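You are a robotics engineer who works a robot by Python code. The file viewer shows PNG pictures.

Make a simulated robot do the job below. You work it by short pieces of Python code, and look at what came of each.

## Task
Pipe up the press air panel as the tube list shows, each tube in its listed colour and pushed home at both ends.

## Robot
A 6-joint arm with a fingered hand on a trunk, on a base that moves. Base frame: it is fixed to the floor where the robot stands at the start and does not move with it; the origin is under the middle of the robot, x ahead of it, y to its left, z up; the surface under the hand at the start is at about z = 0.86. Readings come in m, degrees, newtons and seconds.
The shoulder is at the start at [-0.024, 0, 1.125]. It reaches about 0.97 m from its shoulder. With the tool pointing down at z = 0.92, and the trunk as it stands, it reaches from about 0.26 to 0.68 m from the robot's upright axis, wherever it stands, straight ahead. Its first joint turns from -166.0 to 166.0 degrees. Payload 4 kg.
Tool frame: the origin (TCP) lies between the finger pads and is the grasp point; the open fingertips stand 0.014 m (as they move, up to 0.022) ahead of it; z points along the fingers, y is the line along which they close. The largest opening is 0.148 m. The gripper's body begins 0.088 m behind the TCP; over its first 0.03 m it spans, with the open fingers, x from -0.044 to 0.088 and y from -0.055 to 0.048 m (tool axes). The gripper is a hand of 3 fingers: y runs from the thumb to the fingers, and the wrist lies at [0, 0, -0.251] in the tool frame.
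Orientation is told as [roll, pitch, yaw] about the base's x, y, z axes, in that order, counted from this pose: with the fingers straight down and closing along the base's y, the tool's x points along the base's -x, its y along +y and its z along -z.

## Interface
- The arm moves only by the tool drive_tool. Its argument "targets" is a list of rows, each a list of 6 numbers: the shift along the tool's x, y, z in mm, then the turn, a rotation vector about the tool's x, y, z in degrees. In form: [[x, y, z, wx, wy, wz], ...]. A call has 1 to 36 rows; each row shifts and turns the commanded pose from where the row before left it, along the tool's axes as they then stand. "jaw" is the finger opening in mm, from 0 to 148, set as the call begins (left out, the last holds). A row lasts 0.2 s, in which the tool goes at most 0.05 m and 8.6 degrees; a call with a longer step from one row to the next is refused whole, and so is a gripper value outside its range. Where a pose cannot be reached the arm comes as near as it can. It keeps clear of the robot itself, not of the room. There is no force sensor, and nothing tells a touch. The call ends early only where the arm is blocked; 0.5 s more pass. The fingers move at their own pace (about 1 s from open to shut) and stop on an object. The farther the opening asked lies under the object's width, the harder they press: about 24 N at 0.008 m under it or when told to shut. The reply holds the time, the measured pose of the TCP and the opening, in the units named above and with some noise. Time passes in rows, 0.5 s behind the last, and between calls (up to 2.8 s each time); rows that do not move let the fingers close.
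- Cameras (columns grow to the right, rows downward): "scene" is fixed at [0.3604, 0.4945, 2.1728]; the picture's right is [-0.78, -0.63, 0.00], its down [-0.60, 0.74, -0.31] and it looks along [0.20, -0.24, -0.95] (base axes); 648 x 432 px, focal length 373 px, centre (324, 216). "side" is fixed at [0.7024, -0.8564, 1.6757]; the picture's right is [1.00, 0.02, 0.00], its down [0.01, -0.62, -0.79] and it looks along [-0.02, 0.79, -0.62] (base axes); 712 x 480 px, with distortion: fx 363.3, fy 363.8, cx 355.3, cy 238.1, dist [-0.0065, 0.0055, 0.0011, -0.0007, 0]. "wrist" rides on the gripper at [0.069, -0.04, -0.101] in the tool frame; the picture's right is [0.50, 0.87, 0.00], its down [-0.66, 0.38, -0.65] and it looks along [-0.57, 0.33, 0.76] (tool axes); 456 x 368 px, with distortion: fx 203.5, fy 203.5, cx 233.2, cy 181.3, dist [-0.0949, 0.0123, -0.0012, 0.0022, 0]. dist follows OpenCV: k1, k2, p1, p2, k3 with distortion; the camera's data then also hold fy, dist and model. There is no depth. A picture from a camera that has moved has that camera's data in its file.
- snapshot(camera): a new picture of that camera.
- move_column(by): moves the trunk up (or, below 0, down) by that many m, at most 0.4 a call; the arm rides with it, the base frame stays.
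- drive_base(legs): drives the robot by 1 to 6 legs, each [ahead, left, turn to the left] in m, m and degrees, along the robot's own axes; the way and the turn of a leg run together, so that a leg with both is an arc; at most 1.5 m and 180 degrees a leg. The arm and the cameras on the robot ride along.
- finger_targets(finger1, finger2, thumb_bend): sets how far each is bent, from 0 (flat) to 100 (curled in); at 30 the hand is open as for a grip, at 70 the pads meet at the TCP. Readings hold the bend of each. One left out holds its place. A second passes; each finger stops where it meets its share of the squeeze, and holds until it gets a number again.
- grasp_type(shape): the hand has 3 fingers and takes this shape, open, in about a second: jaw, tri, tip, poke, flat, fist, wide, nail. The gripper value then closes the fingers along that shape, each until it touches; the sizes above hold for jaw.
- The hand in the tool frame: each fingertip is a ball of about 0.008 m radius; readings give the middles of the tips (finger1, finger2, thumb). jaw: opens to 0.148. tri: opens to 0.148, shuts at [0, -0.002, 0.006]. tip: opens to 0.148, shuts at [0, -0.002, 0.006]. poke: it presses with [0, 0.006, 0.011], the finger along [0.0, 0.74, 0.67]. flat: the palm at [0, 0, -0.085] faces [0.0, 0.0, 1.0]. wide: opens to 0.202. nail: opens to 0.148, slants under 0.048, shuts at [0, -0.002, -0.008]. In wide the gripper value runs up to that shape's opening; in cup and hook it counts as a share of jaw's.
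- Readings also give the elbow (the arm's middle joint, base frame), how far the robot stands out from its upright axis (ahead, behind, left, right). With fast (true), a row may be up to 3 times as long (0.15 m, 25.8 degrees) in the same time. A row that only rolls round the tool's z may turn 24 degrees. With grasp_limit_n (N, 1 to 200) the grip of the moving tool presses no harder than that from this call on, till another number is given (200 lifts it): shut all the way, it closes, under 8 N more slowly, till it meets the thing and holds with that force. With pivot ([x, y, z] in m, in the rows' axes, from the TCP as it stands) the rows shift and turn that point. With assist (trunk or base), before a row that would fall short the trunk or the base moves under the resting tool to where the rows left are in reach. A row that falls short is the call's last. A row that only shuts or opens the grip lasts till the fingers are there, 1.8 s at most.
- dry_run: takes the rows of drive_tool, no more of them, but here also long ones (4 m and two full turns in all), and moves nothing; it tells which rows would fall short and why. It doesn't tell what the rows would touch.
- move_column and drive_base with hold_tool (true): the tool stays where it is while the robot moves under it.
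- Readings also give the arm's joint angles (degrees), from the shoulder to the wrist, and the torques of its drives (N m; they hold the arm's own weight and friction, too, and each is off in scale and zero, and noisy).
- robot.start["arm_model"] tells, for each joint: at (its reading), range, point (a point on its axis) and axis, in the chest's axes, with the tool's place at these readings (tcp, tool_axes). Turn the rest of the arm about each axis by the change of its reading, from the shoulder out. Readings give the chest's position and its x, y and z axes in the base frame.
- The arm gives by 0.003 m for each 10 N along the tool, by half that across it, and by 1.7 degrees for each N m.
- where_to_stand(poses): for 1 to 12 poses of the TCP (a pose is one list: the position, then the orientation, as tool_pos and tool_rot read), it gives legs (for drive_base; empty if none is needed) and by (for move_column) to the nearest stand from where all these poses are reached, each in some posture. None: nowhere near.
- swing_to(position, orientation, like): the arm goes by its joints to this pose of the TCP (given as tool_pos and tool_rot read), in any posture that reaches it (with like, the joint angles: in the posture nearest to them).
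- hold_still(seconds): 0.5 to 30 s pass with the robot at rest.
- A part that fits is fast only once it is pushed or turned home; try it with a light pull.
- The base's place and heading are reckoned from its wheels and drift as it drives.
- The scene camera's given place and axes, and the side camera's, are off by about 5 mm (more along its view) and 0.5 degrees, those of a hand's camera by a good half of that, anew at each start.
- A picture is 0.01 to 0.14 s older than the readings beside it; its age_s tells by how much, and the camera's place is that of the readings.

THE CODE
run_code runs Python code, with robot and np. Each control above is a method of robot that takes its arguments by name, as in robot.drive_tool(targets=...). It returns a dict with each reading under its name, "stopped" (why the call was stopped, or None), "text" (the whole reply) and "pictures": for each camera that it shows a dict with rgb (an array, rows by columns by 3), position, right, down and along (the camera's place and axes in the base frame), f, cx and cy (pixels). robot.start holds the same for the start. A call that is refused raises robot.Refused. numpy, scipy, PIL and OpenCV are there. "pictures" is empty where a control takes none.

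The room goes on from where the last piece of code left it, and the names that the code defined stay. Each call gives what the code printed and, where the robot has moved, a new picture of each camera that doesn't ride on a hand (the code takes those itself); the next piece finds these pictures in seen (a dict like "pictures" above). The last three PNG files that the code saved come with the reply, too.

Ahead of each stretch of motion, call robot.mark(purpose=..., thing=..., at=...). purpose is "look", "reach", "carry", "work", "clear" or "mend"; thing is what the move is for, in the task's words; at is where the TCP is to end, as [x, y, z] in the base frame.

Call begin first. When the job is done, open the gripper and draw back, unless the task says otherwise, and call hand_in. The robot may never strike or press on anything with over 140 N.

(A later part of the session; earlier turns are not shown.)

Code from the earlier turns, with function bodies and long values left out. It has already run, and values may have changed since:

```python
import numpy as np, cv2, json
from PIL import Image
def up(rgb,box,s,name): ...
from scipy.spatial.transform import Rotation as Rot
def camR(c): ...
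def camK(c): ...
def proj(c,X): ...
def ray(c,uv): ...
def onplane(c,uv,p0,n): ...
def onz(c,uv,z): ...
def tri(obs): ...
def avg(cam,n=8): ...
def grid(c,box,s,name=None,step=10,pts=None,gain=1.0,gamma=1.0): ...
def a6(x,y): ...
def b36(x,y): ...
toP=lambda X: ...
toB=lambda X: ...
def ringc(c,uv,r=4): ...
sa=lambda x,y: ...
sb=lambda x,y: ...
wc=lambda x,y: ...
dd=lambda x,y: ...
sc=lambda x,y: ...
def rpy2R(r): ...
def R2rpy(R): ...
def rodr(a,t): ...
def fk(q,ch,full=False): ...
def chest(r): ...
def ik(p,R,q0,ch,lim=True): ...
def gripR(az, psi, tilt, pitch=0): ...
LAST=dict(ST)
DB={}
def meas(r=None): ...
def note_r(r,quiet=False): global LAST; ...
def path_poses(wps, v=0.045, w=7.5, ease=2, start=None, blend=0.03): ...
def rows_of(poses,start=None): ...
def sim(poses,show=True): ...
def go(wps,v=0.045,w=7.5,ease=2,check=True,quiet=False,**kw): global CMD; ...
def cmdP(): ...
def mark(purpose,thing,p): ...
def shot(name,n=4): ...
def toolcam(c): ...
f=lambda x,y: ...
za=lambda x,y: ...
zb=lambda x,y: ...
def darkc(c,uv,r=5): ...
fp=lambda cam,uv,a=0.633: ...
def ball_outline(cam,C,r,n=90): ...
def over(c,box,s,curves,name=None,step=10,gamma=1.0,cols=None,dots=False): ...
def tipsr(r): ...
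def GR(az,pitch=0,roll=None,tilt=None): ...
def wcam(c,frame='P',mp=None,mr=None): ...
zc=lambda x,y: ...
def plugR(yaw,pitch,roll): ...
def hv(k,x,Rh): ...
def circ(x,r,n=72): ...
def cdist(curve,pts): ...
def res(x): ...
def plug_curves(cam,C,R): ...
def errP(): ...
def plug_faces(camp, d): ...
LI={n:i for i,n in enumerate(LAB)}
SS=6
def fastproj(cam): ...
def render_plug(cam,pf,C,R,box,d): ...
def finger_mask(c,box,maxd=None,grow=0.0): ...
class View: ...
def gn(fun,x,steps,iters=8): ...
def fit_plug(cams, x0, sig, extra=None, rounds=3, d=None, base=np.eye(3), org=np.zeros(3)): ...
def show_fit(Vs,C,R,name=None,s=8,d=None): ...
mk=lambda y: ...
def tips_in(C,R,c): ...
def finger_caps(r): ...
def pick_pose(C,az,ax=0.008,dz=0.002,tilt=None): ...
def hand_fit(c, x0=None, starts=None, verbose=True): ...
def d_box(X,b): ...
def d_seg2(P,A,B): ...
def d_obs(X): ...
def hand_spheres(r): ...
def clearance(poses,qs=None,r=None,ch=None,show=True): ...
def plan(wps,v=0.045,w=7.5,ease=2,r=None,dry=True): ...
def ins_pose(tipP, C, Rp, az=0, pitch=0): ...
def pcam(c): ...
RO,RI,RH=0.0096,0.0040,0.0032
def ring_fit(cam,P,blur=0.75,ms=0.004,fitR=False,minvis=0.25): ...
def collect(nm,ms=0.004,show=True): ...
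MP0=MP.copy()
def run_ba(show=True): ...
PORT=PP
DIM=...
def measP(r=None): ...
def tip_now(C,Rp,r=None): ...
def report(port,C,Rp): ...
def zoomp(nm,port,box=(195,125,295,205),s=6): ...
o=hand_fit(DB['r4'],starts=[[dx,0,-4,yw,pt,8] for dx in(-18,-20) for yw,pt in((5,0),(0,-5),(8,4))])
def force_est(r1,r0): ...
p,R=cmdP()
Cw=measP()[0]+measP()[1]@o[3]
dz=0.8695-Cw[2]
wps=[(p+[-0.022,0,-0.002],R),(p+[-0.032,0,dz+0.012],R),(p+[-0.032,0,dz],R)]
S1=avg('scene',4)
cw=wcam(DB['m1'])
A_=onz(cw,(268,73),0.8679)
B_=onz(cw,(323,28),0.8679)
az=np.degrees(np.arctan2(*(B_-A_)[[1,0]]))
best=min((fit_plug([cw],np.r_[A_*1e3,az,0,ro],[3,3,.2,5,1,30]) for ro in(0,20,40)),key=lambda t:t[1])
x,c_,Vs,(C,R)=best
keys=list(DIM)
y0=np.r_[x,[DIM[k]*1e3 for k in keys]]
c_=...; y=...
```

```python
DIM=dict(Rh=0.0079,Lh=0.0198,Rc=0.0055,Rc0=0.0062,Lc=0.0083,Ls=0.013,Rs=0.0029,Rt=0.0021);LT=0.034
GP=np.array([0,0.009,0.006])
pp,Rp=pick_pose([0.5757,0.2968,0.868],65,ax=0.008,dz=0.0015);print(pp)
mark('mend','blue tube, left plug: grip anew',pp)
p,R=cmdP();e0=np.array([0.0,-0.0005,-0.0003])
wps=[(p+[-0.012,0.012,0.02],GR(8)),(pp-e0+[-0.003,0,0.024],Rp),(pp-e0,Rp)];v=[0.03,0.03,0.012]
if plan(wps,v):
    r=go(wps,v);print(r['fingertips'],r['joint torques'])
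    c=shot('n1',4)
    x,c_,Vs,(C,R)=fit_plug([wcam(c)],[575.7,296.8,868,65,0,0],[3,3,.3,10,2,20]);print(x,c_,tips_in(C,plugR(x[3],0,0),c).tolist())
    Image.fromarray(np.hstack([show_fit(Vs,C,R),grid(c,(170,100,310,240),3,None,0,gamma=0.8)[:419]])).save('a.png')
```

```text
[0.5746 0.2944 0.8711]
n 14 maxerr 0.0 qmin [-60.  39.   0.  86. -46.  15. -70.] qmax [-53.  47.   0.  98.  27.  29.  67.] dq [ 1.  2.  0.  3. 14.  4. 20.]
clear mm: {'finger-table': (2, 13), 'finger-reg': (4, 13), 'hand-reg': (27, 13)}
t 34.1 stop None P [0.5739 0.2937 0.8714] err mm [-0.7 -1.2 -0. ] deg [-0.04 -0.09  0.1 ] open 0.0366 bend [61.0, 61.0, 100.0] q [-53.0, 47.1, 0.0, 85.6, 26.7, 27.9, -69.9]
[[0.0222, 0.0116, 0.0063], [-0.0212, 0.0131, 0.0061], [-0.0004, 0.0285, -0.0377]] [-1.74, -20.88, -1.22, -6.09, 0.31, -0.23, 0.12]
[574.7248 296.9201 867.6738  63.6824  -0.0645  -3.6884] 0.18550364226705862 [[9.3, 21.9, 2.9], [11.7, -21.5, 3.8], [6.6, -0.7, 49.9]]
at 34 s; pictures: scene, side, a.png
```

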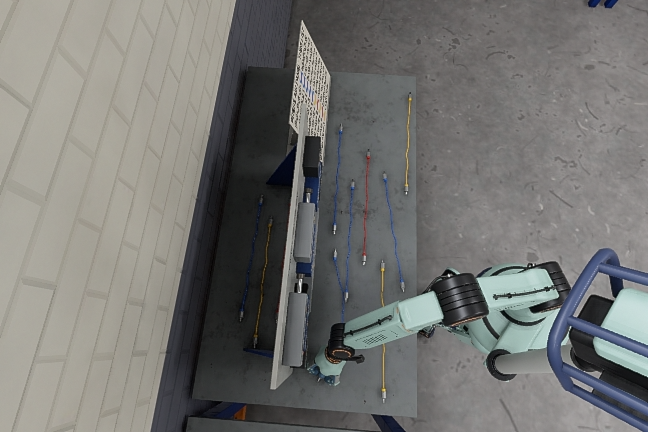

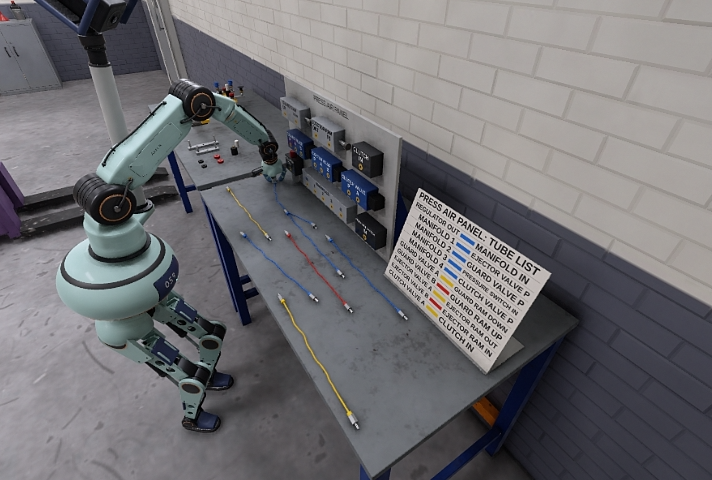

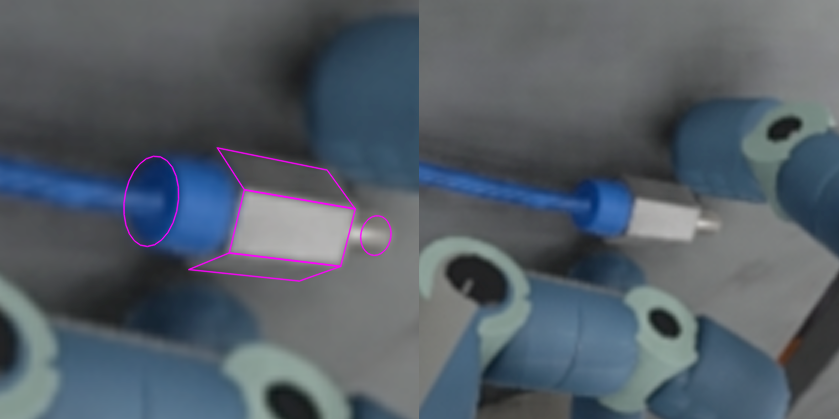

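```python
r=note_r(robot.finger_targets(finger1=85,finger2=85));print(r['fingertips'],r['joint torques'],force_est(r,DB['n1']['r']))
c=shot('n2',4)
mark('carry','blue tube, first plug to REGULATOR OUT',[0.59,0.238,0.95])
p,R=cmdP()
r=go([(p+[-0.012,-0.006,0.030],R)],v=0.016);print(r['fingertips'],r['opening'])
c=shot('n3',6)
Image.fromarray(np.hstack([grid(DB[k],(190,110,295,215),4,None,0,gamma=0.8)[:419] for k in('n1','n2','n3')])).save('a.png')
o=hand_fit(c)
```

```text
t 35.2 stop None P [0.5739 0.2937 0.8717] err mm [-0.7 -1.2  0.3] deg [-0.08 -0.18 -0.  ] open 0.035 bend [69.0, 70.0, 100.0] q [-53.0, 47.1, 0.0, 85.7, 26.8, 27.8, -69.9]
[[0.0128, 0.0026, 0.0028], [-0.0123, 0.0026, 0.0024], [-0.0005, 0.0281, -0.0399]] [-1.67, -20.66, -1.2, -6.02, 0.2, -0.15, 0.15] [-0.3023 -0.3697 -0.118 ]
t 36.6 stop None P [0.5621 0.2872 0.9005] err mm [-0.5 -1.7 -0.9] deg [-0.13 -0.27 -0.  ] open 0.0358 bend [69.0, 70.0, 100.0] q [-53.2, 42.4, 0.0, 89.7, 26.1, 28.4, -69.0]
[[0.0128, 0.0026, 0.0028], [-0.0123, 0.0026, 0.0024], [-0.0005, 0.0281, -0.0399]] 0.0358
0.301 [ -6.3  -1.8  -0.9   5.9  -0.7 -24.5] tip [25.5  1.6 -1.3]
0.302 [-8.8 -0.9  2.   0.3  0.1 24.4] tip [23.2 -0.7  2. ]
0.303 [ -6.6  -1.5  -0.6   6.6  -0.1 -23.2] tip [25.2  2.2 -0.6]
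0.303 [ -6.6  -1.7  -0.8   5.4  -1.1 -25.4] tip [25.3  1.3 -1.4]
at 37 s; pictures: scene, side, a.png
```

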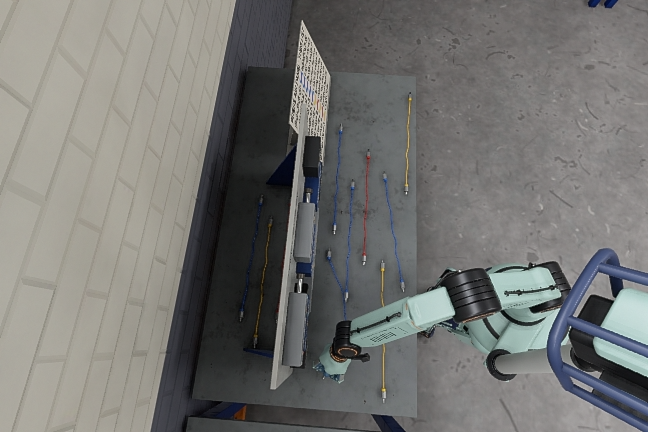

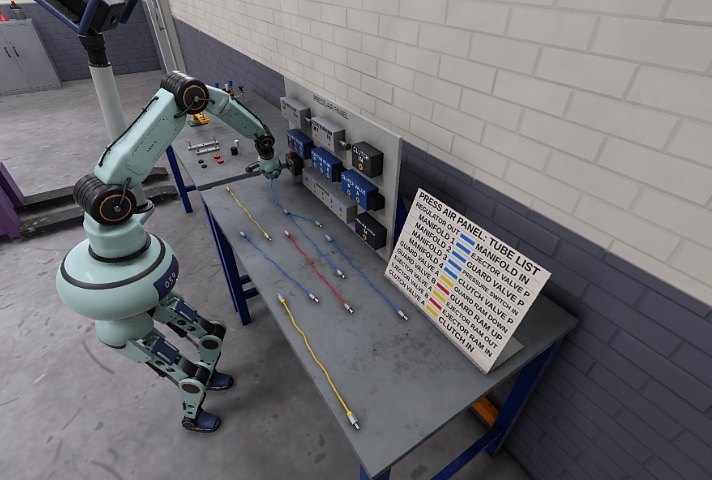

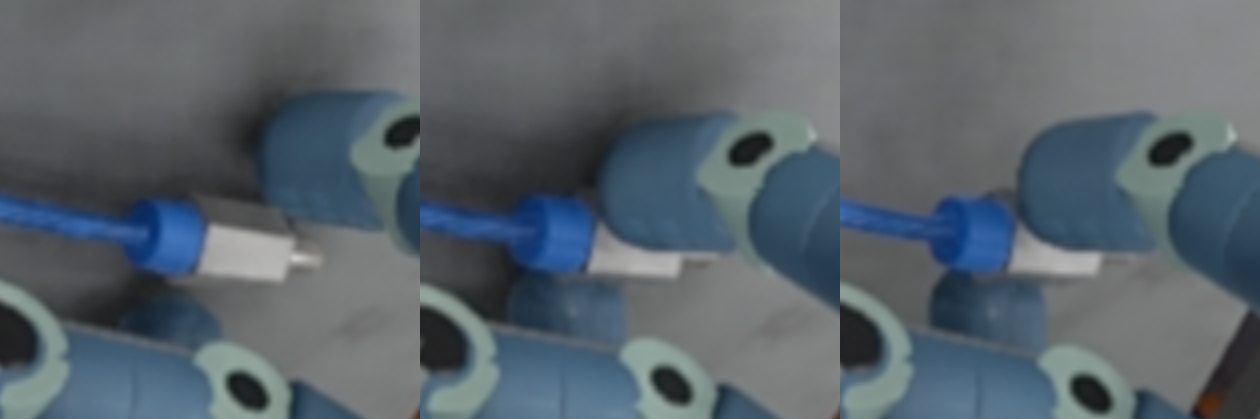

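```python
_k=lambda n:cv2.getStructuringElement(cv2.MORPH_ELLIPSE,(2*n+1,2*n+1))
class View:
    def __init__(s,cam,C,R,d=None,pad=7,blur=0.75,fingers=True):
        s.cam=cam;s.pf=fastproj(cam);s.blur=blur;d=d or DIM
        F=plug_faces(R.T@(cam['position']-C),d);uv=s.pf(np.vstack([f[1] for f in F])@R.T+C)
        H,Wd=cam['rgb'].shape[:2]
        lo=np.maximum(np.floor(uv.min(0)).astype(int)-pad,0);hi=np.minimum(np.ceil(uv.max(0)).astype(int)+pad,[Wd,H])
        s.box=(lo[0],lo[1],hi[0]-lo[0],hi[1]-lo[1]);img=cam['rgb'][lo[1]:hi[1],lo[0]:hi[0]]
        A=render_plug(cam,s.pf,C,R,s.box,d);sil=(A[...,0]<0.9).astype(np.uint8)
        hole=cv2.dilate(sil,_k(2));s.bg=cv2.inpaint(np.ascontiguousarray(img),hole,2,cv2.INPAINT_NS).astype(np.float32)
        use=cv2.dilate(sil,_k(3))>0
        use&=cv2.dilate(((A[...,LI['tr']]+A[...,LI['tf']])>0).astype(np.uint8),_k(2))==0
        s.img=img.astype(np.float32)
        if fingers and 'r' in cam:
            fm=finger_mask(cam,s.box,np.linalg.norm(C-cam['position'])-0.001).astype(np.uint8)
            I=s.img;tint=(np.maximum(I[...,2],I[...,1])-I[...,0])>np.maximum(9,0.16*I.max(2))
            col=cv2.dilate((A[...,LI['c0']:LI['tf']+1].sum(2)>0.3).astype(np.uint8),_k(1))>0
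            m=((cv2.dilate(fm,_k(6))>0)&tint&~col)
            use&=~((cv2.dilate(m.astype(np.uint8),_k(1))>0)&~col)&~(cv2.erode(fm,_k(3))>0)
        s.use=use
    def res(s,C,R,d,ret=False):
        A=render_plug(s.cam,s.pf,C,R,s.box,d);A=cv2.GaussianBlur(A,(0,0),s.blur)
        Y=(s.img-A[...,:1]*s.bg)[s.use];M=A[...,1:][s.use]
        col=np.linalg.solve(M.T@M+1e-2*np.eye(M.shape[1]),M.T@Y+1e-2*100)
        r=Y-M@col
        if ret: return A[...,:1]*s.bg+A[...,1:]@col,col
        r=r/10.;return (r/np.sqrt(np.sqrt(1+(r*r).sum(1,keepdims=True)/3))).ravel()
G0=np.array([0,0.0026,0.0026])
def hand_fit(c,x0=None,starts=None,verbose=True):
    t=wcam(c,'T');tips=np.array(c['r']['fingertips']);G=(tips[0]+tips[1])/2;B=GR(0).T
    g=(G-G0)@B*1e3;out=[]
    def extra(C,R):
        v=(G*[0.5,1,1]-C)@R*1e3
        return np.array([v[1]/0.5*3,np.degrees(np.arcsin(R[0,0]))/3*3,(v[2]-2.5)/2*3])
    for s_ in (starts or ([x0] if x0 is not None else [[g[0]+ax,0,g[2]-2.5,0,0,ro] for ax in(-9,-6,-3) for ro in(-15,0,15)])):
        x,c_,Vs,(C,R)=fit_plug([t],s_,[8,3,8,20,30,60],extra=extra,rounds=3,base=B,org=G0);out.append((c_,x,Vs,C,R))
    out.sort(key=lambda o:o[0])
    if verbose:
        for o in out[:verbose*3]:print(round(o[0],3),np.round(o[1],1),'tip',np.round((o[3]+o[4][:,0]*LT-G0)@B*1e3,1),'pinch at',np.round((G-o[3])@o[4]*1e3,1))
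    return out[0]
def show_dbg(o):
    V=o[2][0];im,col=V.res(o[3],o[4],DIM,True);a=V.img.copy();b=np.where(V.use[...,None],im,[90,0,0])
    f=lambda z:cv2.resize(np.clip(z,0,255).astype(np.uint8),None,fx=6,fy=6,interpolation=cv2.INTER_CUBIC)
    z=np.vstack([f(a),f(b)]);out=np.zeros((419,z.shape[1]*419//z.shape[0],3),np.uint8);return cv2.resize(z,(out.shape[1],419))
o2=hand_fit(DB['n2']);o=hand_fit(DB['n3'])
Image.fromarray(np.hstack([show_fit(*o2[2:]),show_fit(*o[2:]),show_dbg(o)])).save('a.png')
```

```text
0.265 [-5.4 -0.1 -3.3  0.6 -0.7  1.1] tip [28.6  0.3 -3.7] pinch at [5.4 0.3 3.3]
0.265 [-5.3 -0.2 -3.4  0.4 -0.9  1.6] tip [28.7  0.  -4. ] pinch at [5.2 0.5 3.5]
0.265 [-5.3 -0.2 -3.4  0.2 -1.   1.1] tip [28.7 -0.1 -4. ] pinch at [5.3 0.5 3.5]
0.267 [-5.5  0.1 -3.2 -0.4 -2.4  0.7] tip [28.5 -0.2 -4.6] pinch at [5.4 0.3 3.4]
0.269 [-5.4  0.  -3.4 -0.2 -1.9  1.2] tip [28.6 -0.1 -4.5] pinch at [5.2 0.3 3.5]
0.27 [-5.4  0.  -3.3 -0.  -2.1  1.7] tip [28.6  0.  -4.5] pinch at [5.2 0.3 3.5]
at 37 s; pictures: a.png
```

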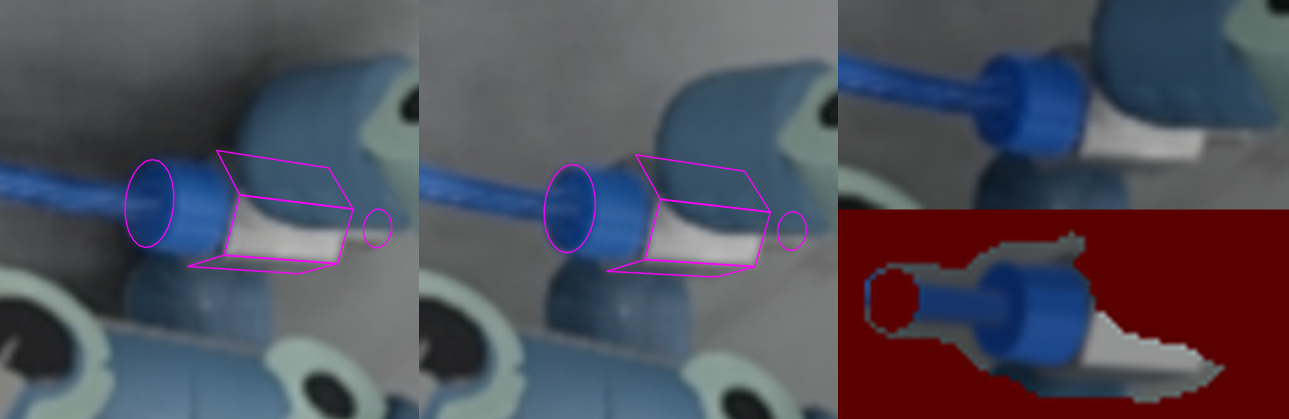

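```python
HC,HR=o[3],o[4]
pi_,Ri=ins_pose(PORT['REG']-[0.006,0,0],HC,HR);print(pi_)
e0=np.array([-0.0005,-0.0007,-0.0003])
wps=[(np.array([0.556,0.262,0.93]),GR(30)),(pi_-e0-[0.016,0,0],Ri),(pi_-e0,Ri)];v=[0.04,0.04,0.012]
if plan(wps,v):
    r=go(wps,v);print(r['joint torques'])
    c=shot('s1',6);o=hand_fit(c);report('REG',o[3],o[4])
    Image.fromarray(np.hstack([show_fit(*o[2:]),zoomp('s1','REG',(195,125,295,209),5)[:419]])).save('a.png')
```

```text
[0.5938 0.2387 0.9468]
n 12 maxerr 0.0 qmin [-60.  35.   0.  90. -44.  17. -66.] qmax [-53.  42.   0. 100.  25.  28.  60.] dq [ 1.  2.  0.  3. 13.  3. 20.]
clear mm: {'finger-reg': (22, 0)}
t 39.3 stop None P [0.5928 0.2406 0.9477] err mm [-1.5  1.3  0.6] deg [-0.28 -0.04 -0.08] open 0.0355 bend [70.0, 70.0, 100.0] q [-59.7, 36.9, 0.0, 93.5, -42.2, 26.0, 58.2]
[-1.55, -19.28, -1.19, -6.39, -0.19, -0.39, 0.2]
0.189 [-6.2 -0.  -3.3  0.9 -0.2  0.4] tip [27.8  0.5 -3.5] pinch at [6.2 0.2 3.4]
0.19 [-6.3 -0.1 -3.4  0.6 -0.3 -0.3] tip [27.7  0.3 -3.5] pinch at [6.3 0.3 3.4]
0.19 [-6.  -0.2 -3.6  1.3  0.2  1.1] tip [28.   0.6 -3.5] pinch at [6.  0.4 3.5]
tip-port mm [-6.5  2.6  2. ] yaw 1.3 pitch 2.2 tips [[12.8, 2.6, 2.8], [-12.3, 2.6, 2.4]]
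at 39 s; pictures: scene, side, a.png
```

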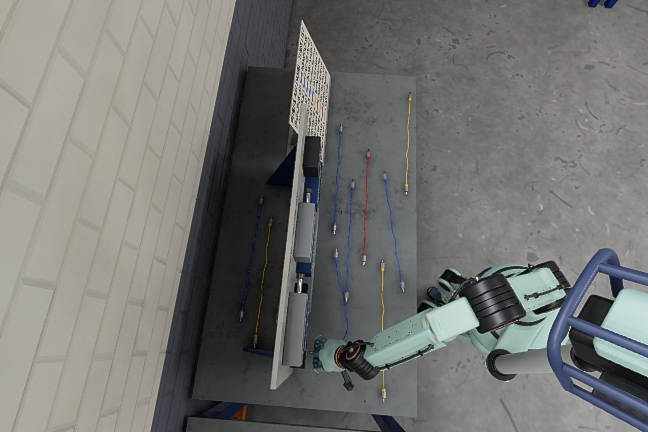

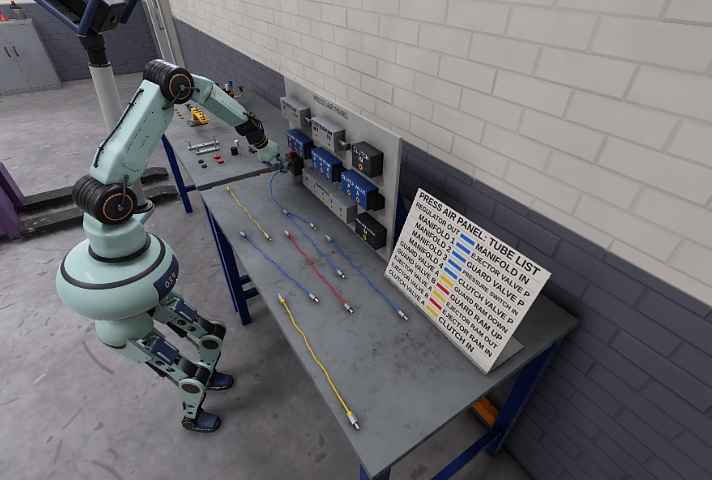

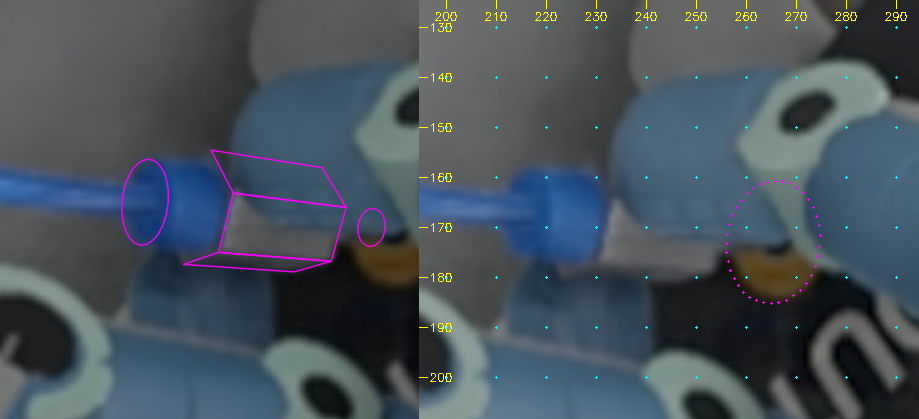

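```python
HC,HR=o[3],o[4]
mark('work','blue tube: push plug into REGULATOR OUT',ins_pose(PORT['REG']+[0.014,0,0],HC,HR)[0])
pi_,Ri=ins_pose(PORT['REG']-[0.001,0,0.000],HC,HR)
go([(pi_-errP(),Ri)],v=0.004,ease=1);e=report('REG',HC,HR);REF=LAST
p,R=cmdP()
go([(p+[0.009,-0.6*e[1],-0.6*e[2]],R)],v=0.004,ease=1);report('REG',HC,HR);print('F',force_est(LAST,REF))
c=shot('s2',6);o=hand_fit(c,x0=o[1]-[2,0,0,0,0,0]);report('REG',o[3],o[4])
Image.fromarray(np.hstack([show_fit(*o[2:]),zoomp('s2','REG',(195,125,295,209),5)[:419]])).save('a.png')
```

```text
t 40.2 stop None P [0.5996 0.237  0.9473] err mm [-1.5 -0.5  1. ] deg [-0.01 -0.41 -0.06] open 0.0355 bend [70.0, 70.0, 100.0] q [-59.1, 38.1, 0.0, 90.4, -36.7, 28.6, 53.6]
tip-port mm [ 0.2 -1.8  0.7] yaw -0.1 pitch 0.4 tips [[12.8, 2.6, 2.8], [-13.2, 2.3, 0.5]]
t 41.6 stop None P [0.6056 0.238  0.9472] err mm [-4.5 -0.6  1.3] deg [-0.2  -0.   -0.06] open 0.036 bend [71.0, 71.0, 100.0] q [-58.9, 39.1, 0.0, 88.3, -35.1, 29.7, 51.7]
tip-port mm [ 6.2 -0.8  0.3] yaw -0.1 pitch 0.0 tips [[12.0, 0.2, -0.1], [-13.1, -1.2, 0.3]]
F [4.4781 0.2881 1.514 ]
0.464 [-10.8   2.4  -1.9 -12.7 -14.1  11.5] tip [ 21.3  -4.8 -10.2] pinch at [ 6.5 -0.4  4.7]
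tip-port mm [-0.3 -6.1 -6.4] yaw -13.7 pitch -13.9 tips [[12.0, 0.2, -0.1], [-13.1, -1.2, 0.3]]
at 42 s; pictures: scene, side, a.png
```

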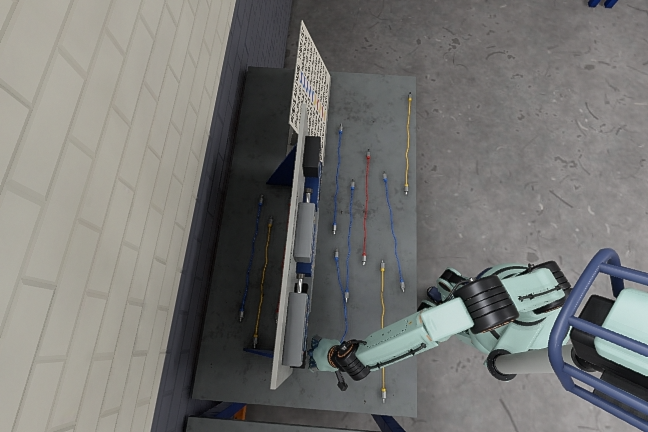

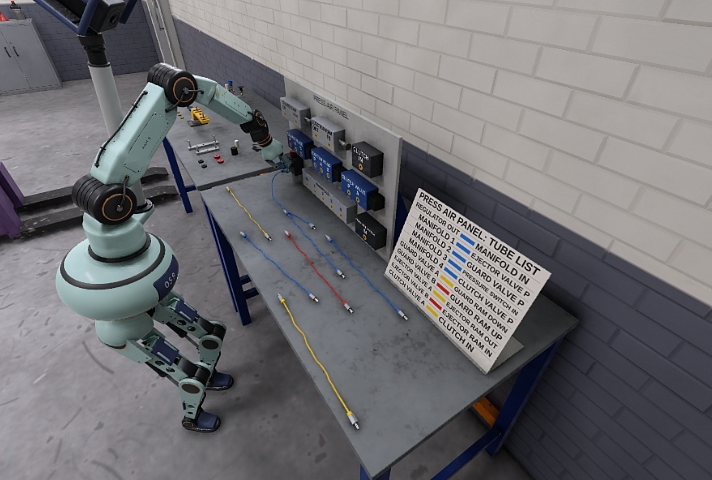

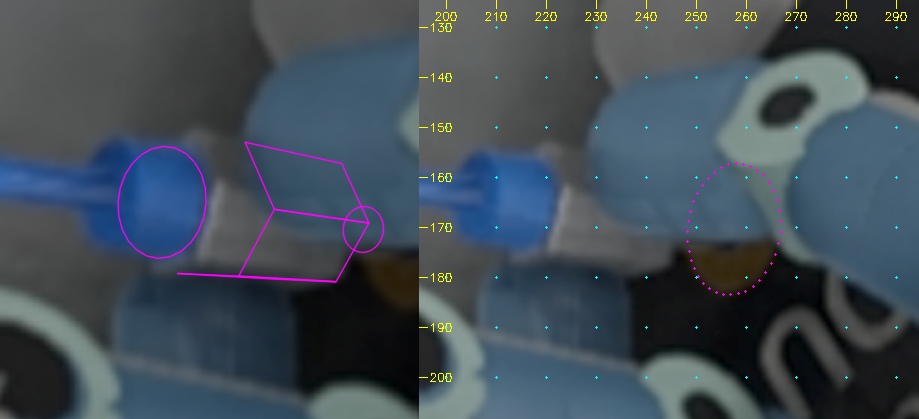

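```python
o=hand_fit(DB['s2'],starts=[[dx,0,-3,0,pt,ro] for dx in(-15,-13,-11) for pt in(-4,3) for ro in(-10,8)],verbose=2);report('REG',o[3],o[4])
cw=wcam(DB['s2']);p,R=measP()
def along_ray(c,X,port):
    cw=wcam(c);v=X-cw['position'];v/=np.linalg.norm(v);d=(X-PORT[port])*1e3
    return [np.round(d+v*(a_-d[0])/v[0],1).tolist() for a_ in(0,2,4)]
print(along_ray(DB['s2'],tip_now(o[3],o[4])[0],'REG'))
for nm,st in(('r3',[[-9,0,-9,4,0,8],[-11,0,-9,4,0,8]]),('r4',[[-14,-2,-13,8,3,5],[-16,0,-10,5,0,5]])):
    oo=hand_fit(DB[nm],starts=st,verbose=0);t=tip_now(oo[3],oo[4],DB[nm]['r']);print(nm,oo[0],np.round(oo[1],1),np.round((t[0]-PORT['REG'])*1e3,1),t[1:],along_ray(DB[nm],t[0],'REG'))
Image.fromarray(np.hstack([show_fit(*o[2:]),over(cw,(195,145,275,195),419/50,[proj(cw,PORT['REG']+circ(0,RO,40)),proj(cw,PORT['REG']+circ(0,RH,20))],None,5,gamma=0.55,dots=True)[:419]])).save('a.png')
```

```text
0.271 [-12.9  -0.   -4.9   0.9   1.8   2.5] tip [21.1  0.5 -3.8] pinch at [ 9.2 -0.4  5.6]
0.278 [-12.9   0.   -4.9   0.8   1.6   3. ] tip [21.1  0.5 -3.9] pinch at [ 9.1 -0.4  5.6]
0.279 [-12.7  -0.2  -5.    0.9   1.4   2.8] tip [21.2  0.4 -4.2] pinch at [ 9.  -0.2  5.8]
0.279 [-12.8  -0.   -4.9   0.9   1.6   2.8] tip [21.2  0.5 -3.9] pinch at [ 9.1 -0.4  5.6]
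0.279 [-12.9  -0.   -4.9   1.    1.5   3.9] tip [21.1  0.6 -4. ] pinch at [ 9.2 -0.3  5.7]
0.28 [-12.6  -0.2  -5.1   1.    1.6   2.7] tip [21.3  0.3 -4.2] pinch at [ 8.9 -0.2  5.8]
tip-port mm [-0.4 -0.7 -0. ] yaw -0.1 pitch 2.0 tips [[12.0, 0.2, -0.1], [-13.1, -1.2, 0.3]]
[[-0.0, -1.0, -0.4], [2.0, -2.4, -1.9], [4.0, -3.8, -3.5]]
r3 0.2897263330569744 [ -8.6  -1.6 -10.5   9.3   2.9   6.8] [3.6 0.6 0.4] (np.float64(4.270030635609018), np.float64(1.6384566166387657)) [[0.0, 3.3, 3.5], [2.0, 1.8, 1.7], [4.0, 0.3, -0.0]]
r4 0.34359104188230727 [-13.5  -2.4 -13.3   8.6   4.1   4.7] [3.2 1.7 0.1] (np.float64(3.5851190348747997), np.float64(2.9131483846968225)) [[0.0, 4.3, 3.1], [2.0, 2.7, 1.2], [4.0, 1.1, -0.7]]
at 42 s; pictures: a.png
```

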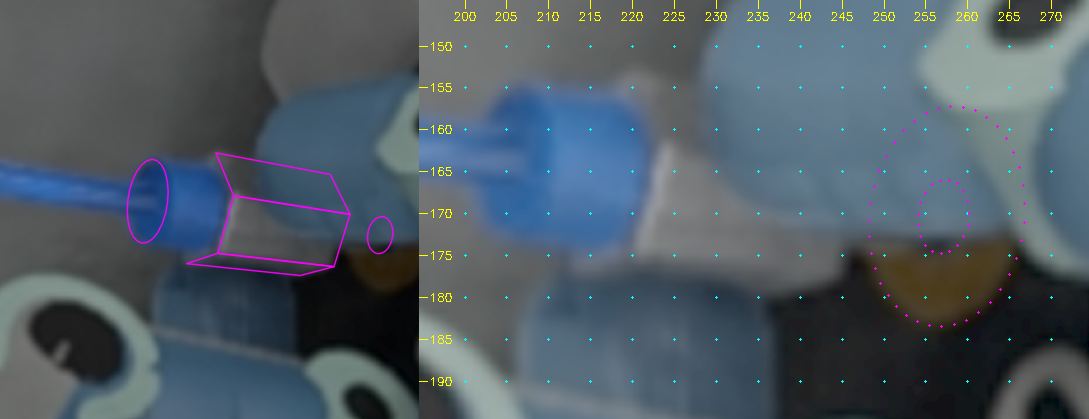

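```python
mark('mend','blue tube: re-aim plug at REGULATOR OUT',cmdP()[0])
p,R=cmdP()
go([(p+[-0.0095,0.0008,-0.0003],R)],v=0.004,ease=1)
c=shot('s3',6);o=hand_fit(c,starts=[[dx,0,-5,0,pt,ro] for dx in(-10,-8) for pt in(-2,3) for ro in(-5,8)]);e=report('REG',o[3],o[4]);print(LAST['joint torques'])
f_=ring_fit(wcam(c),PORT['REG'],ms=0.002,minvis=0.05);print(f_ and (f_['x'],f_['vis']))
cw=wcam(c)
Image.fromarray(np.hstack([show_fit(*o[2:]),over(cw,(200,145,280,195),419/50,[proj(cw,PORT['REG']+circ(0,RO,40)),proj(cw,PORT['REG']+circ(0,RH,20))],None,5,gamma=0.55,dots=True)[:419]])).save('a.png')
```

```text
t 42.6 stop None P [0.6005 0.2383 0.9452] err mm [-0.1 -1.1 -0.4] deg [-0.11 -0.41 -0.16] open 0.0355 bend [70.0, 70.0, 100.0] q [-59.2, 38.3, 0.0, 90.0, -36.4, 28.9, 53.3]
0.261 [-9.5 -0.2 -5.6  2.1  5.2  1.8] tip [24.4  1.1 -2.6] pinch at [8.5 0.1 6.4]
0.262 [-9.6 -0.1 -5.5  1.7  4.9  0.8] tip [24.3  0.9 -2.5] pinch at [8.6 0.  6.2]
0.263 [-9.5 -0.3 -5.6  2.1  5.1  1.8] tip [24.4  1.  -2.6] pinch at [8.5 0.2 6.4]
tip-port mm [-2.3  0.  -0.6] yaw 1.0 pitch 5.8 tips [[11.9, 1.5, 0.9], [-11.8, 2.1, 0.3]]
[-1.84, -19.46, -1.2, -6.84, -0.05, -0.22, 0.14]
None
at 43 s; pictures: scene, side, a.png
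```

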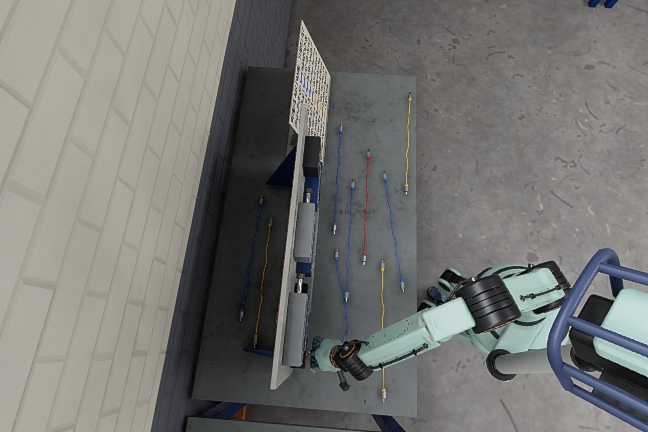

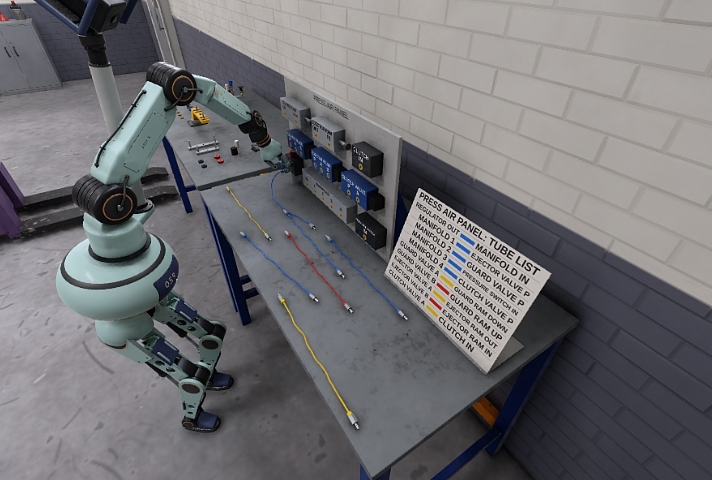

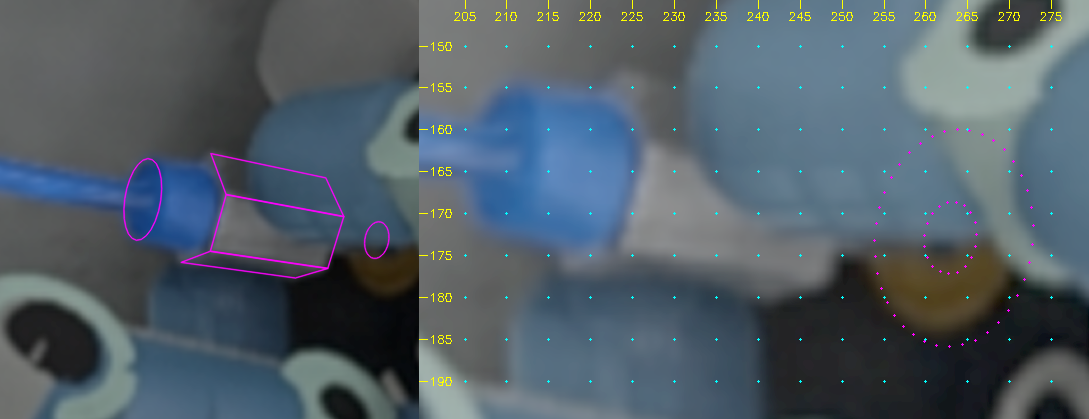

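```python
def ring_part(c,P,o=None,ms=0.003,blur=0.75,cam=None):
    cam=cam or wcam(c);pf=fastproj(cam);H,Wd=cam['rgb'].shape[:2]
    uo=pf(P+circ(0,RO+ms+0.001,40));lo=np.maximum(np.floor(uo.min(0)).astype(int)-2,1);hi=np.minimum(np.ceil(uo.max(0)).astype(int)+2,[Wd-1,H-1])
    img=cam['rgb'][lo[1]:hi[1],lo[0]:hi[0]].astype(np.float32);box=(lo[0],lo[1],*(hi-lo));h,w=img.shape[:2]
    blue=abs(P[2]-1.062)<0.02
    fm=finger_mask(cam,box,None).astype(np.uint8)
    if blue: tint=((img[...,1]-img[...,0])>np.maximum(9,0.14*img.max(2)))&((img[...,2]-img[...,1])<1.15*(img[...,1]-img[...,0]))&(img[...,1]>35)
    else: tint=(np.maximum(img[...,2],img[...,1])-img[...,0])>np.maximum(9,0.16*img.max(2))
    use=~(cv2.dilate((tint&(cv2.dilate(fm,_k(8))>0)).astype(np.uint8),_k(1))>0)&~(cv2.erode(fm,_k(3))>0)
    if o is not None:
        t=wcam(c,'T');use&=cv2.dilate((render_plug(t,fastproj(t),o[3],o[4],box,DIM)[...,0]<0.7).astype(np.uint8),_k(1))==0
    y=(img[...,0]+img[...,1])/2-img[...,2];Y=np.dstack([np.maximum(y,0) if blue else y,img[...,0]*0.7])
    def A_(x):
        L=np.zeros((h*SS,w*SS),np.uint8);Pc=P+[0,x[0]*1e-3,x[1]*1e-3]
        for rad,l in((RO,1),(RI,2)):cv2.fillPoly(L,[np.round(((pf(Pc+circ(0,rad,48))-lo+.5)*SS-.5)*16).astype(np.int32)],l,cv2.LINE_8,4)
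        return cv2.GaussianBlur(np.dstack([cv2.resize((L==l).astype(np.float32),(w,h),interpolation=cv2.INTER_AREA) for l in range(3)]),(0,0),blur)
    def fun(x,ret=False):
        M=A_(x)[use];Yu=Y[use];col=np.linalg.solve(M.T@M+1e-2*np.eye(3),M.T@Yu)
        if ret:return col,M[:,1].sum()
        r=(Yu-M@col)/2.5;return np.r_[(r/np.sqrt(np.sqrt(1+r*r/2))).ravel(),np.array(x)/1.0]
    g=np.linspace(-ms,ms,7)*1e3
    _,i,j=min((np.sum(fun(np.array([i,j]))**2),i,j) for i in g for j in g)
    x,c_,r=gn(fun,[i,j],[.2,.2]);col,ar=fun(x,True)
    dbg=np.where(use[...,None],img,img*0.3+[60,0,0])
    return dict(x=x,area=ar,con=col[1,0]-col[0,0],P=P+[0,x[0]*1e-3,x[1]*1e-3],dbg=dbg,box=box)
FIT={'s3':o}
FIT['s2']=hand_fit(DB['s2'],x0=[-12.9,0,-4.9,1,1.8,2.5],verbose=0);FIT['s1']=hand_fit(DB['s1'],x0=[-6.2,0,-3.3,1,0,0],verbose=0)
FIT['r3']=hand_fit(DB['r3'],x0=[-8.6,-1.6,-10.5,9,3,7],verbose=0);FIT['r4']=hand_fit(DB['r4'],x0=[-13.5,-2.4,-13.3,8.6,4,5],verbose=0)
ims=[]
for nm in('r3','r4','s1','s2','s3'):
    f_=ring_part(DB[nm],PORT['REG'],FIT[nm]);t=tip_now(FIT[nm][3],FIT[nm][4],DB[nm]['r'])[0]
    cw=wcam(DB[nm]);pk=toP(fk(DB[nm]['r']['joint angles'],chest(DB[nm]['r']))[0])
    print(nm,'ring',np.round(f_['x'],1),'area %d con %d'%(f_['area'],f_['con']),'tip-ring',np.round((t-f_['P'])*1e3,1),'cam rep-mine',np.round((toP(DB[nm]['position'])-wcam(DB[nm],mp=MP0)['position'])*1e3,1),'fk-meas',np.round((pk-measP(DB[nm]['r'])[0])*1e3,1))
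    u=proj(cw,f_['P'])[0];ims.append(over(cw,(u[0]-18,u[1]-18,u[0]+18,u[1]+18),7,[proj(cw,f_['P']+circ(0,RO,40)),proj(cw,f_['P']+circ(0,RI,20))],None,0,gamma=0.55,dots=True)[:250,:250])
Image.fromarray(np.hstack(ims)).save('a.png')
```

```text
r3 ring [ 1.  -0.2] area 41 con 13 tip-ring [ 3.7 -0.9  0.3] cam rep-mine [-0.2 -0.6  0.4] fk-meas [-0.3  0.2  0.4]
r4 ring [2.3 0.6] area 53 con 7 tip-ring [ 3.4 -0.8 -0.6] cam rep-mine [-1.6 -1.8 -0.3] fk-meas [ 0.8 -1.7  0.4]
s1 ring [1.5 0. ] area 18 con 31 tip-ring [-6.5  1.2  2.1] cam rep-mine [ 1.5 -3.8 -0.3] fk-meas [ 1.7 -1.8 -0. ]
s2 ring [-0.2 -0.5] area 16 con 15 tip-ring [-0.2 -0.6  0.2] cam rep-mine [ 0.5 -0.8 -0.8] fk-meas [ 1.4 -0.7 -0.4]
s3 ring [-0.1 -1.9] area 11 con 18 tip-ring [-2.3  0.1  1.3] cam rep-mine [ 1.2 -1.7  1.9] fk-meas [0.1 0.3 1.8]
at 43 s; pictures: a.png
```

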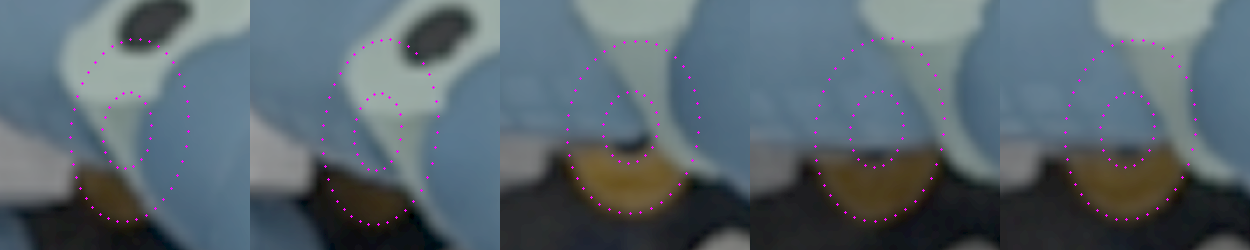

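```python
def adjust(dtip,dyaw,dpitch,C,Rp):
    # new commanded pose: turn about the stem tip, then shift
    p,R=cmdP();t=p+R@(C+Rp[:,0]*LT);D=Rot.from_euler('ZY',[dyaw,-dpitch],degrees=True).as_matrix()
    return t+np.array(dtip)+D@(p-t),D@R
def look(nm,port,starts=None,n=6):
    global o
    c=shot(nm,n);x=o[1]
    o=hand_fit(c,starts=starts or [x+[dx,0,0,0,0,0] for dx in(2,0,-2,-4.5,-7)],verbose=0);FIT[nm]=o
    f_=ring_part(c,PORT[port],o);t,yw,pt=tip_now(o[3],o[4]);G=np.mean(LAST['fingertips'][:2],0)
    print(nm,'fit %.2f'%o[0],np.round(o[1],1),'pinch',np.round((G-o[3])@o[4]*1e3,1),'| ring',np.round(f_['x'],1),'area %d'%f_['area'],'| tip-ring',np.round((t-f_['P'])*1e3,1),'yaw %.1f pitch %.1f'%(yw,pt),'tips',np.round(np.array(LAST['fingertips'][:2])*1e3,1).tolist())
    cw=wcam(c);tl=wcam(c,'T');F=plug_faces(o[4].T@(tl['position']-o[3]),DIM);pf=fastproj(tl)
    cv=[pf(np.vstack([Pn,Pn[:1]])@o[4].T+o[3]) for n_,Pn in F if (n_[0]=='h' and n_!='hr') or n_=='cr']+[pf(circ(LT-0.001,0.003,20)@o[4].T+o[3])]
    im=over(cw,(195,142,285,198),6.6,cv+[proj(cw,f_['P']+circ(0,RO,40)),proj(cw,f_['P']+circ(0,RH,20))],None,0,gamma=0.6,cols=[(255,0,255)]*len(cv)+[(0,255,0)]*2)
    return t-f_['P'],yw,pt,im
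mark('work','blue tube: push plug into REGULATOR OUT',cmdP()[0]+[0.016,0,0])
go([adjust([0.0003,-0.0001,-0.0011],-0.5,-5,o[3],o[4])],w=2.5,ease=1)
e,yw,pt,i1=look('s4','REG');REF=LAST
Image.fromarray(i1).save('a.png')
```

```text
t 43.8 stop None P [0.6021 0.2392 0.9474] err mm [ 0.8 -0.3  0.5] deg [-0.12  0.1  -0.06] open 0.0355 bend [70.0, 70.0, 100.0] q [-58.5, 40.0, 0.0, 84.5, -25.9, 35.6, 43.1]
s4 fit 0.31 [-9.7 -0.1 -5.5  2.4  4.7  1.5] pinch [ 8.6 -0.   6.3] | ring [1.4 0.2] area 23 | tip-ring [-1.3 -0.4 -1.4] yaw 0.8 pitch -0.2 tips [[11.9, 1.5, 0.9], [-11.8, 2.1, 0.3]]
at 44 s; pictures: scene, side, a.png
```

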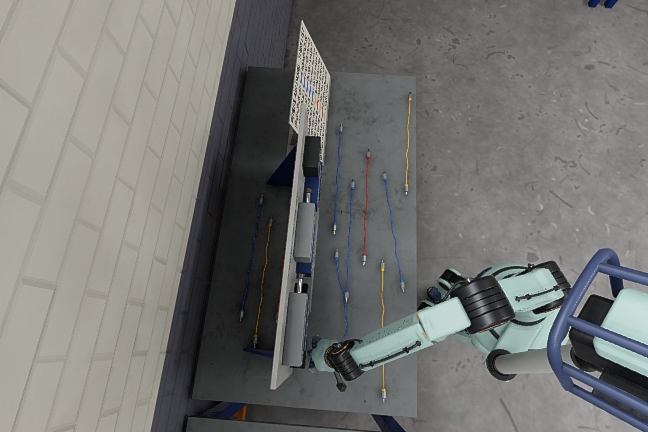

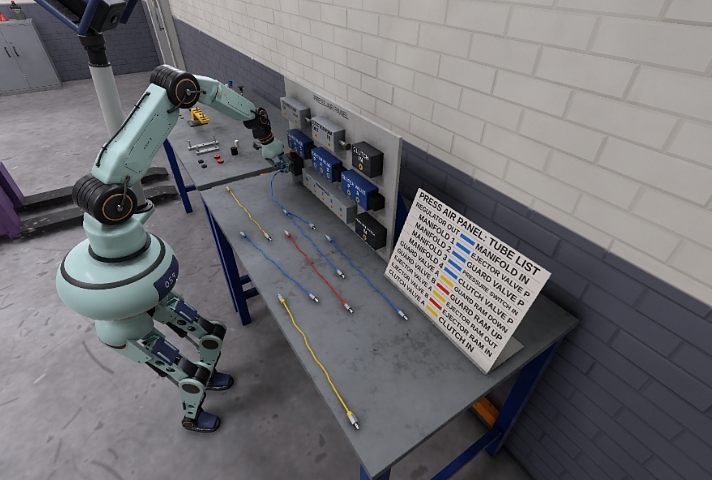

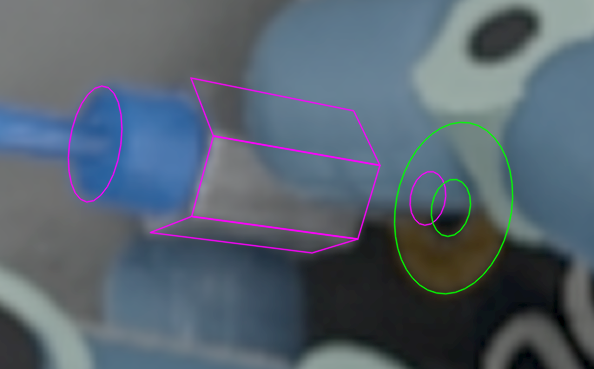

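```python
p,R=cmdP()
go([(p+[0.001,0,0.0008],R),(p+[0.008,0,0.0008],R)],v=0.003,ease=1);print('F',force_est(LAST,REF))
e,yw,pt,i1=look('s5','REG')
Image.fromarray(i1).save('a.png')
```

```text
t 44.8 stop None P [0.6065 0.2391 0.9476] err mm [-2.8 -0.4 -0.1] deg [-0.22  0.2  -0.06] open 0.0356 bend [70.0, 70.0, 100.0] q [-58.3, 40.8, 0.0, 82.7, -25.2, 36.5, 42.1]
F [ 2.5237 -0.2354  0.5491]
s5 fit 0.28 [-9.6 -0.6 -6.4  3.9  6.5 -0. ] pinch [8.8 0.5 6.9] | ring [ 0.6 -1.4] area 51 | tip-ring [3.  0.7 0.6] yaw 2.4 pitch 1.5 tips [[12.8, 1.3, 0.9], [-11.8, 2.1, 0.3]]
at 45 s; pictures: scene, side, a.png
```

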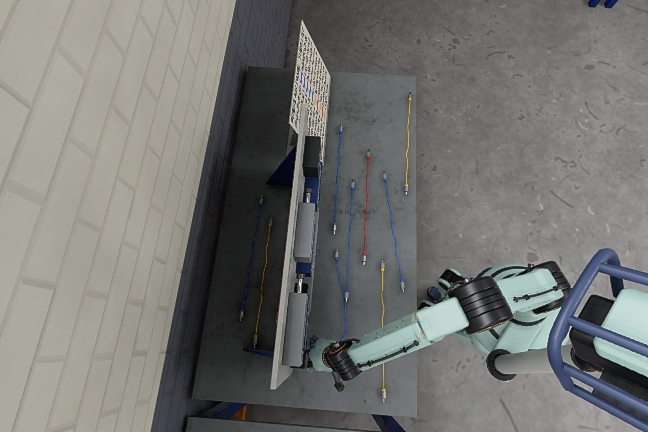

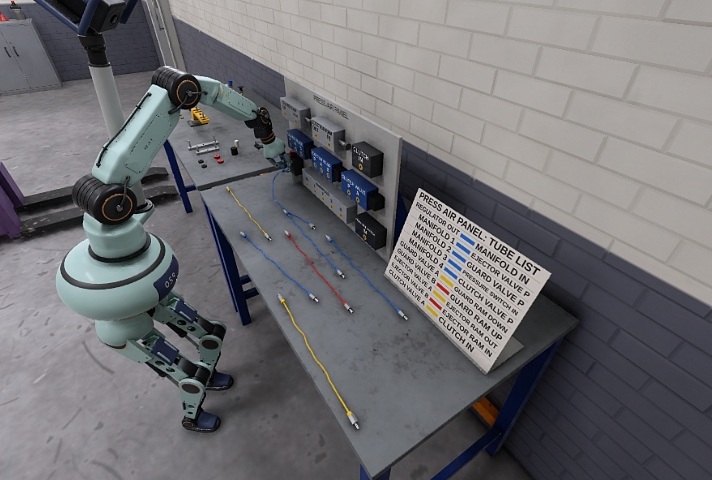

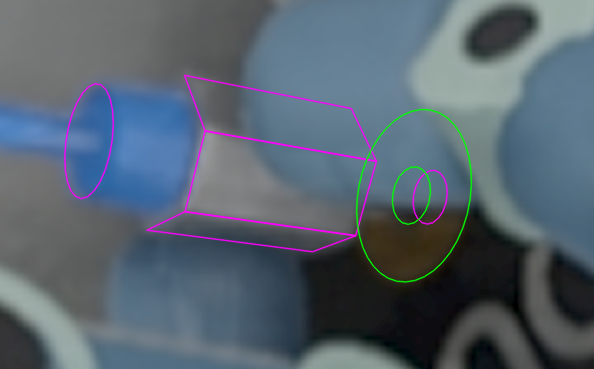

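```python
p,R=cmdP()
go([(p+[0.005,0,-0.0008],R)],v=0.003,ease=1);print('F',force_est(LAST,REF))
e,yw,pt,i1=look('s6','REG')
Image.fromarray(i1).save('a.png')
```

```text
t 45.9 stop None P [0.6112 0.2378 0.947 ] err mm [-3.1 -1.7  0.1] deg [-0.22  0.2  -0.06] open 0.0377 bend [70.0, 71.0, 100.0] q [-58.1, 41.4, 0.0, 81.9, -24.9, 36.8, 41.6]
F [ 5.9946 -0.2413  0.325 ]
s6 fit 0.28 [-12.2  -0.4  -7.    4.7  10.2  -0.7] pinch [11.4  0.1  6.1] | ring [0.9 0.5] area 72 | tip-ring [ 4.9 -0.2 -0.2] yaw 3.2 pitch 5.2 tips [[13.1, 0.9, 0.7], [-11.8, 1.4, 1.0]]
at 46 s; pictures: scene, side, a.png
```

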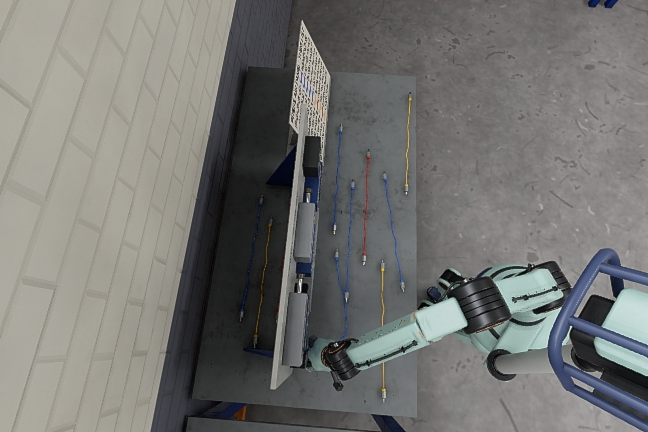

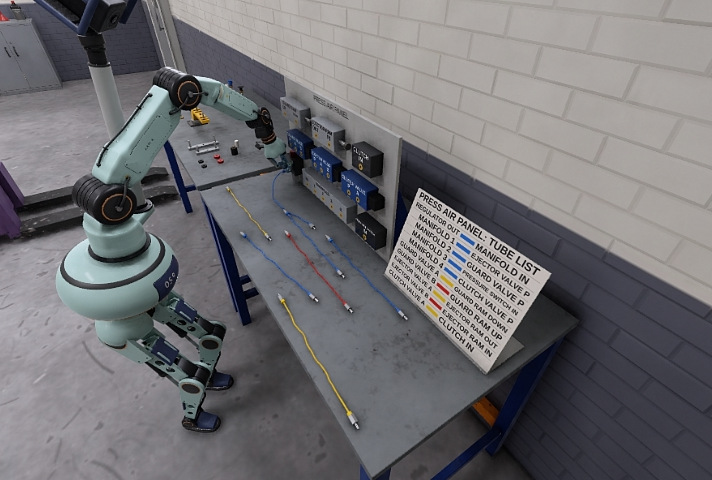

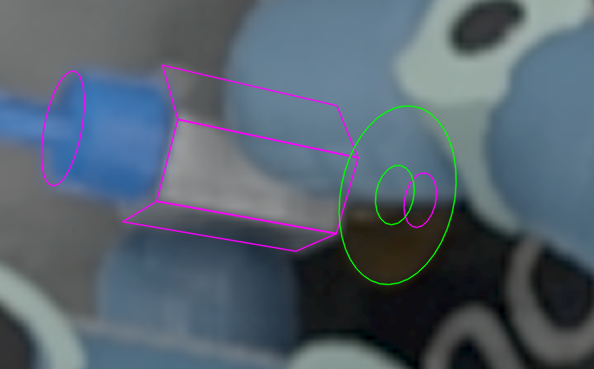

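```python
p,R=cmdP()
Rd=GR(52,tilt=20);Cg=G0+GR(0).T@np.array([-0.011,0,-0.0068])
pd_=np.array([0.563,0.288,0.8688])-Rd@Cg;print(pd_)
wps=[(p+[-0.022,0,0.0005],R),(pd_+[0,-0.01,0.03],GR(40,tilt=20)),(pd_,Rd)];v=[0.012,0.03,0.014]
mark('mend','blue tube: set the plug down to grip behind its shoulder',pd_)
if plan(wps,v):
    go(wps,v);print(LAST['fingertips'])
    c=shot('t0',4)
    r=note_r(robot.finger_targets(finger1=61,finger2=61));print(r['fingertips'])
    c=shot('t1',6)
    Image.fromarray(np.hstack([grid(DB[k],(160,110,295,215),4.4,None,10,gamma=0.8) for k in('t0','t1')])).save('a.png')
```

```text
[0.5681 0.2945 0.8762]
n 12 maxerr 0.0 qmin [-59.  39.   0.  82. -26.  26. -39.] qmax [-56.  46.   0.  90.   9.  37.  43.] dq [ 0.  2.  0.  3.  6.  3. 12.]
clear mm: {'finger-reg': (2, 0), 'finger-knob': (11, 0), 'hand-knob': (25, 0), 'finger-mid': (26, 0), 'hand-mid': (9, 0), 'finger-table': (7, 11)}
t 48.8 stop None P [0.568  0.294  0.8758] err mm [-0.  -0.4 -0.4] deg [-0.14 -0.02 -0.3 ] open 0.0372 bend [70.0, 70.0, 100.0] q [-56.4, 45.7, 0.0, 86.8, 8.4, 26.3, -38.1]
[[0.0121, 0.003, 0.0021], [-0.0117, 0.0024, 0.0023], [0.0002, 0.027, -0.0434]]
t 50.2 stop None P [0.568  0.294  0.8758] err mm [-0.1 -0.5 -0.4] deg [-0.14 -0.02 -0.3 ] open 0.037 bend [61.0, 61.0, 100.0] q [-56.4, 45.7, 0.0, 86.9, 8.4, 26.2, -38.0]
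[[0.0219, 0.0119, 0.0054], [-0.0218, 0.0121, 0.0048], [0.0, 0.0286, -0.0389]]
at 50 s; pictures: scene, side, a.png
```

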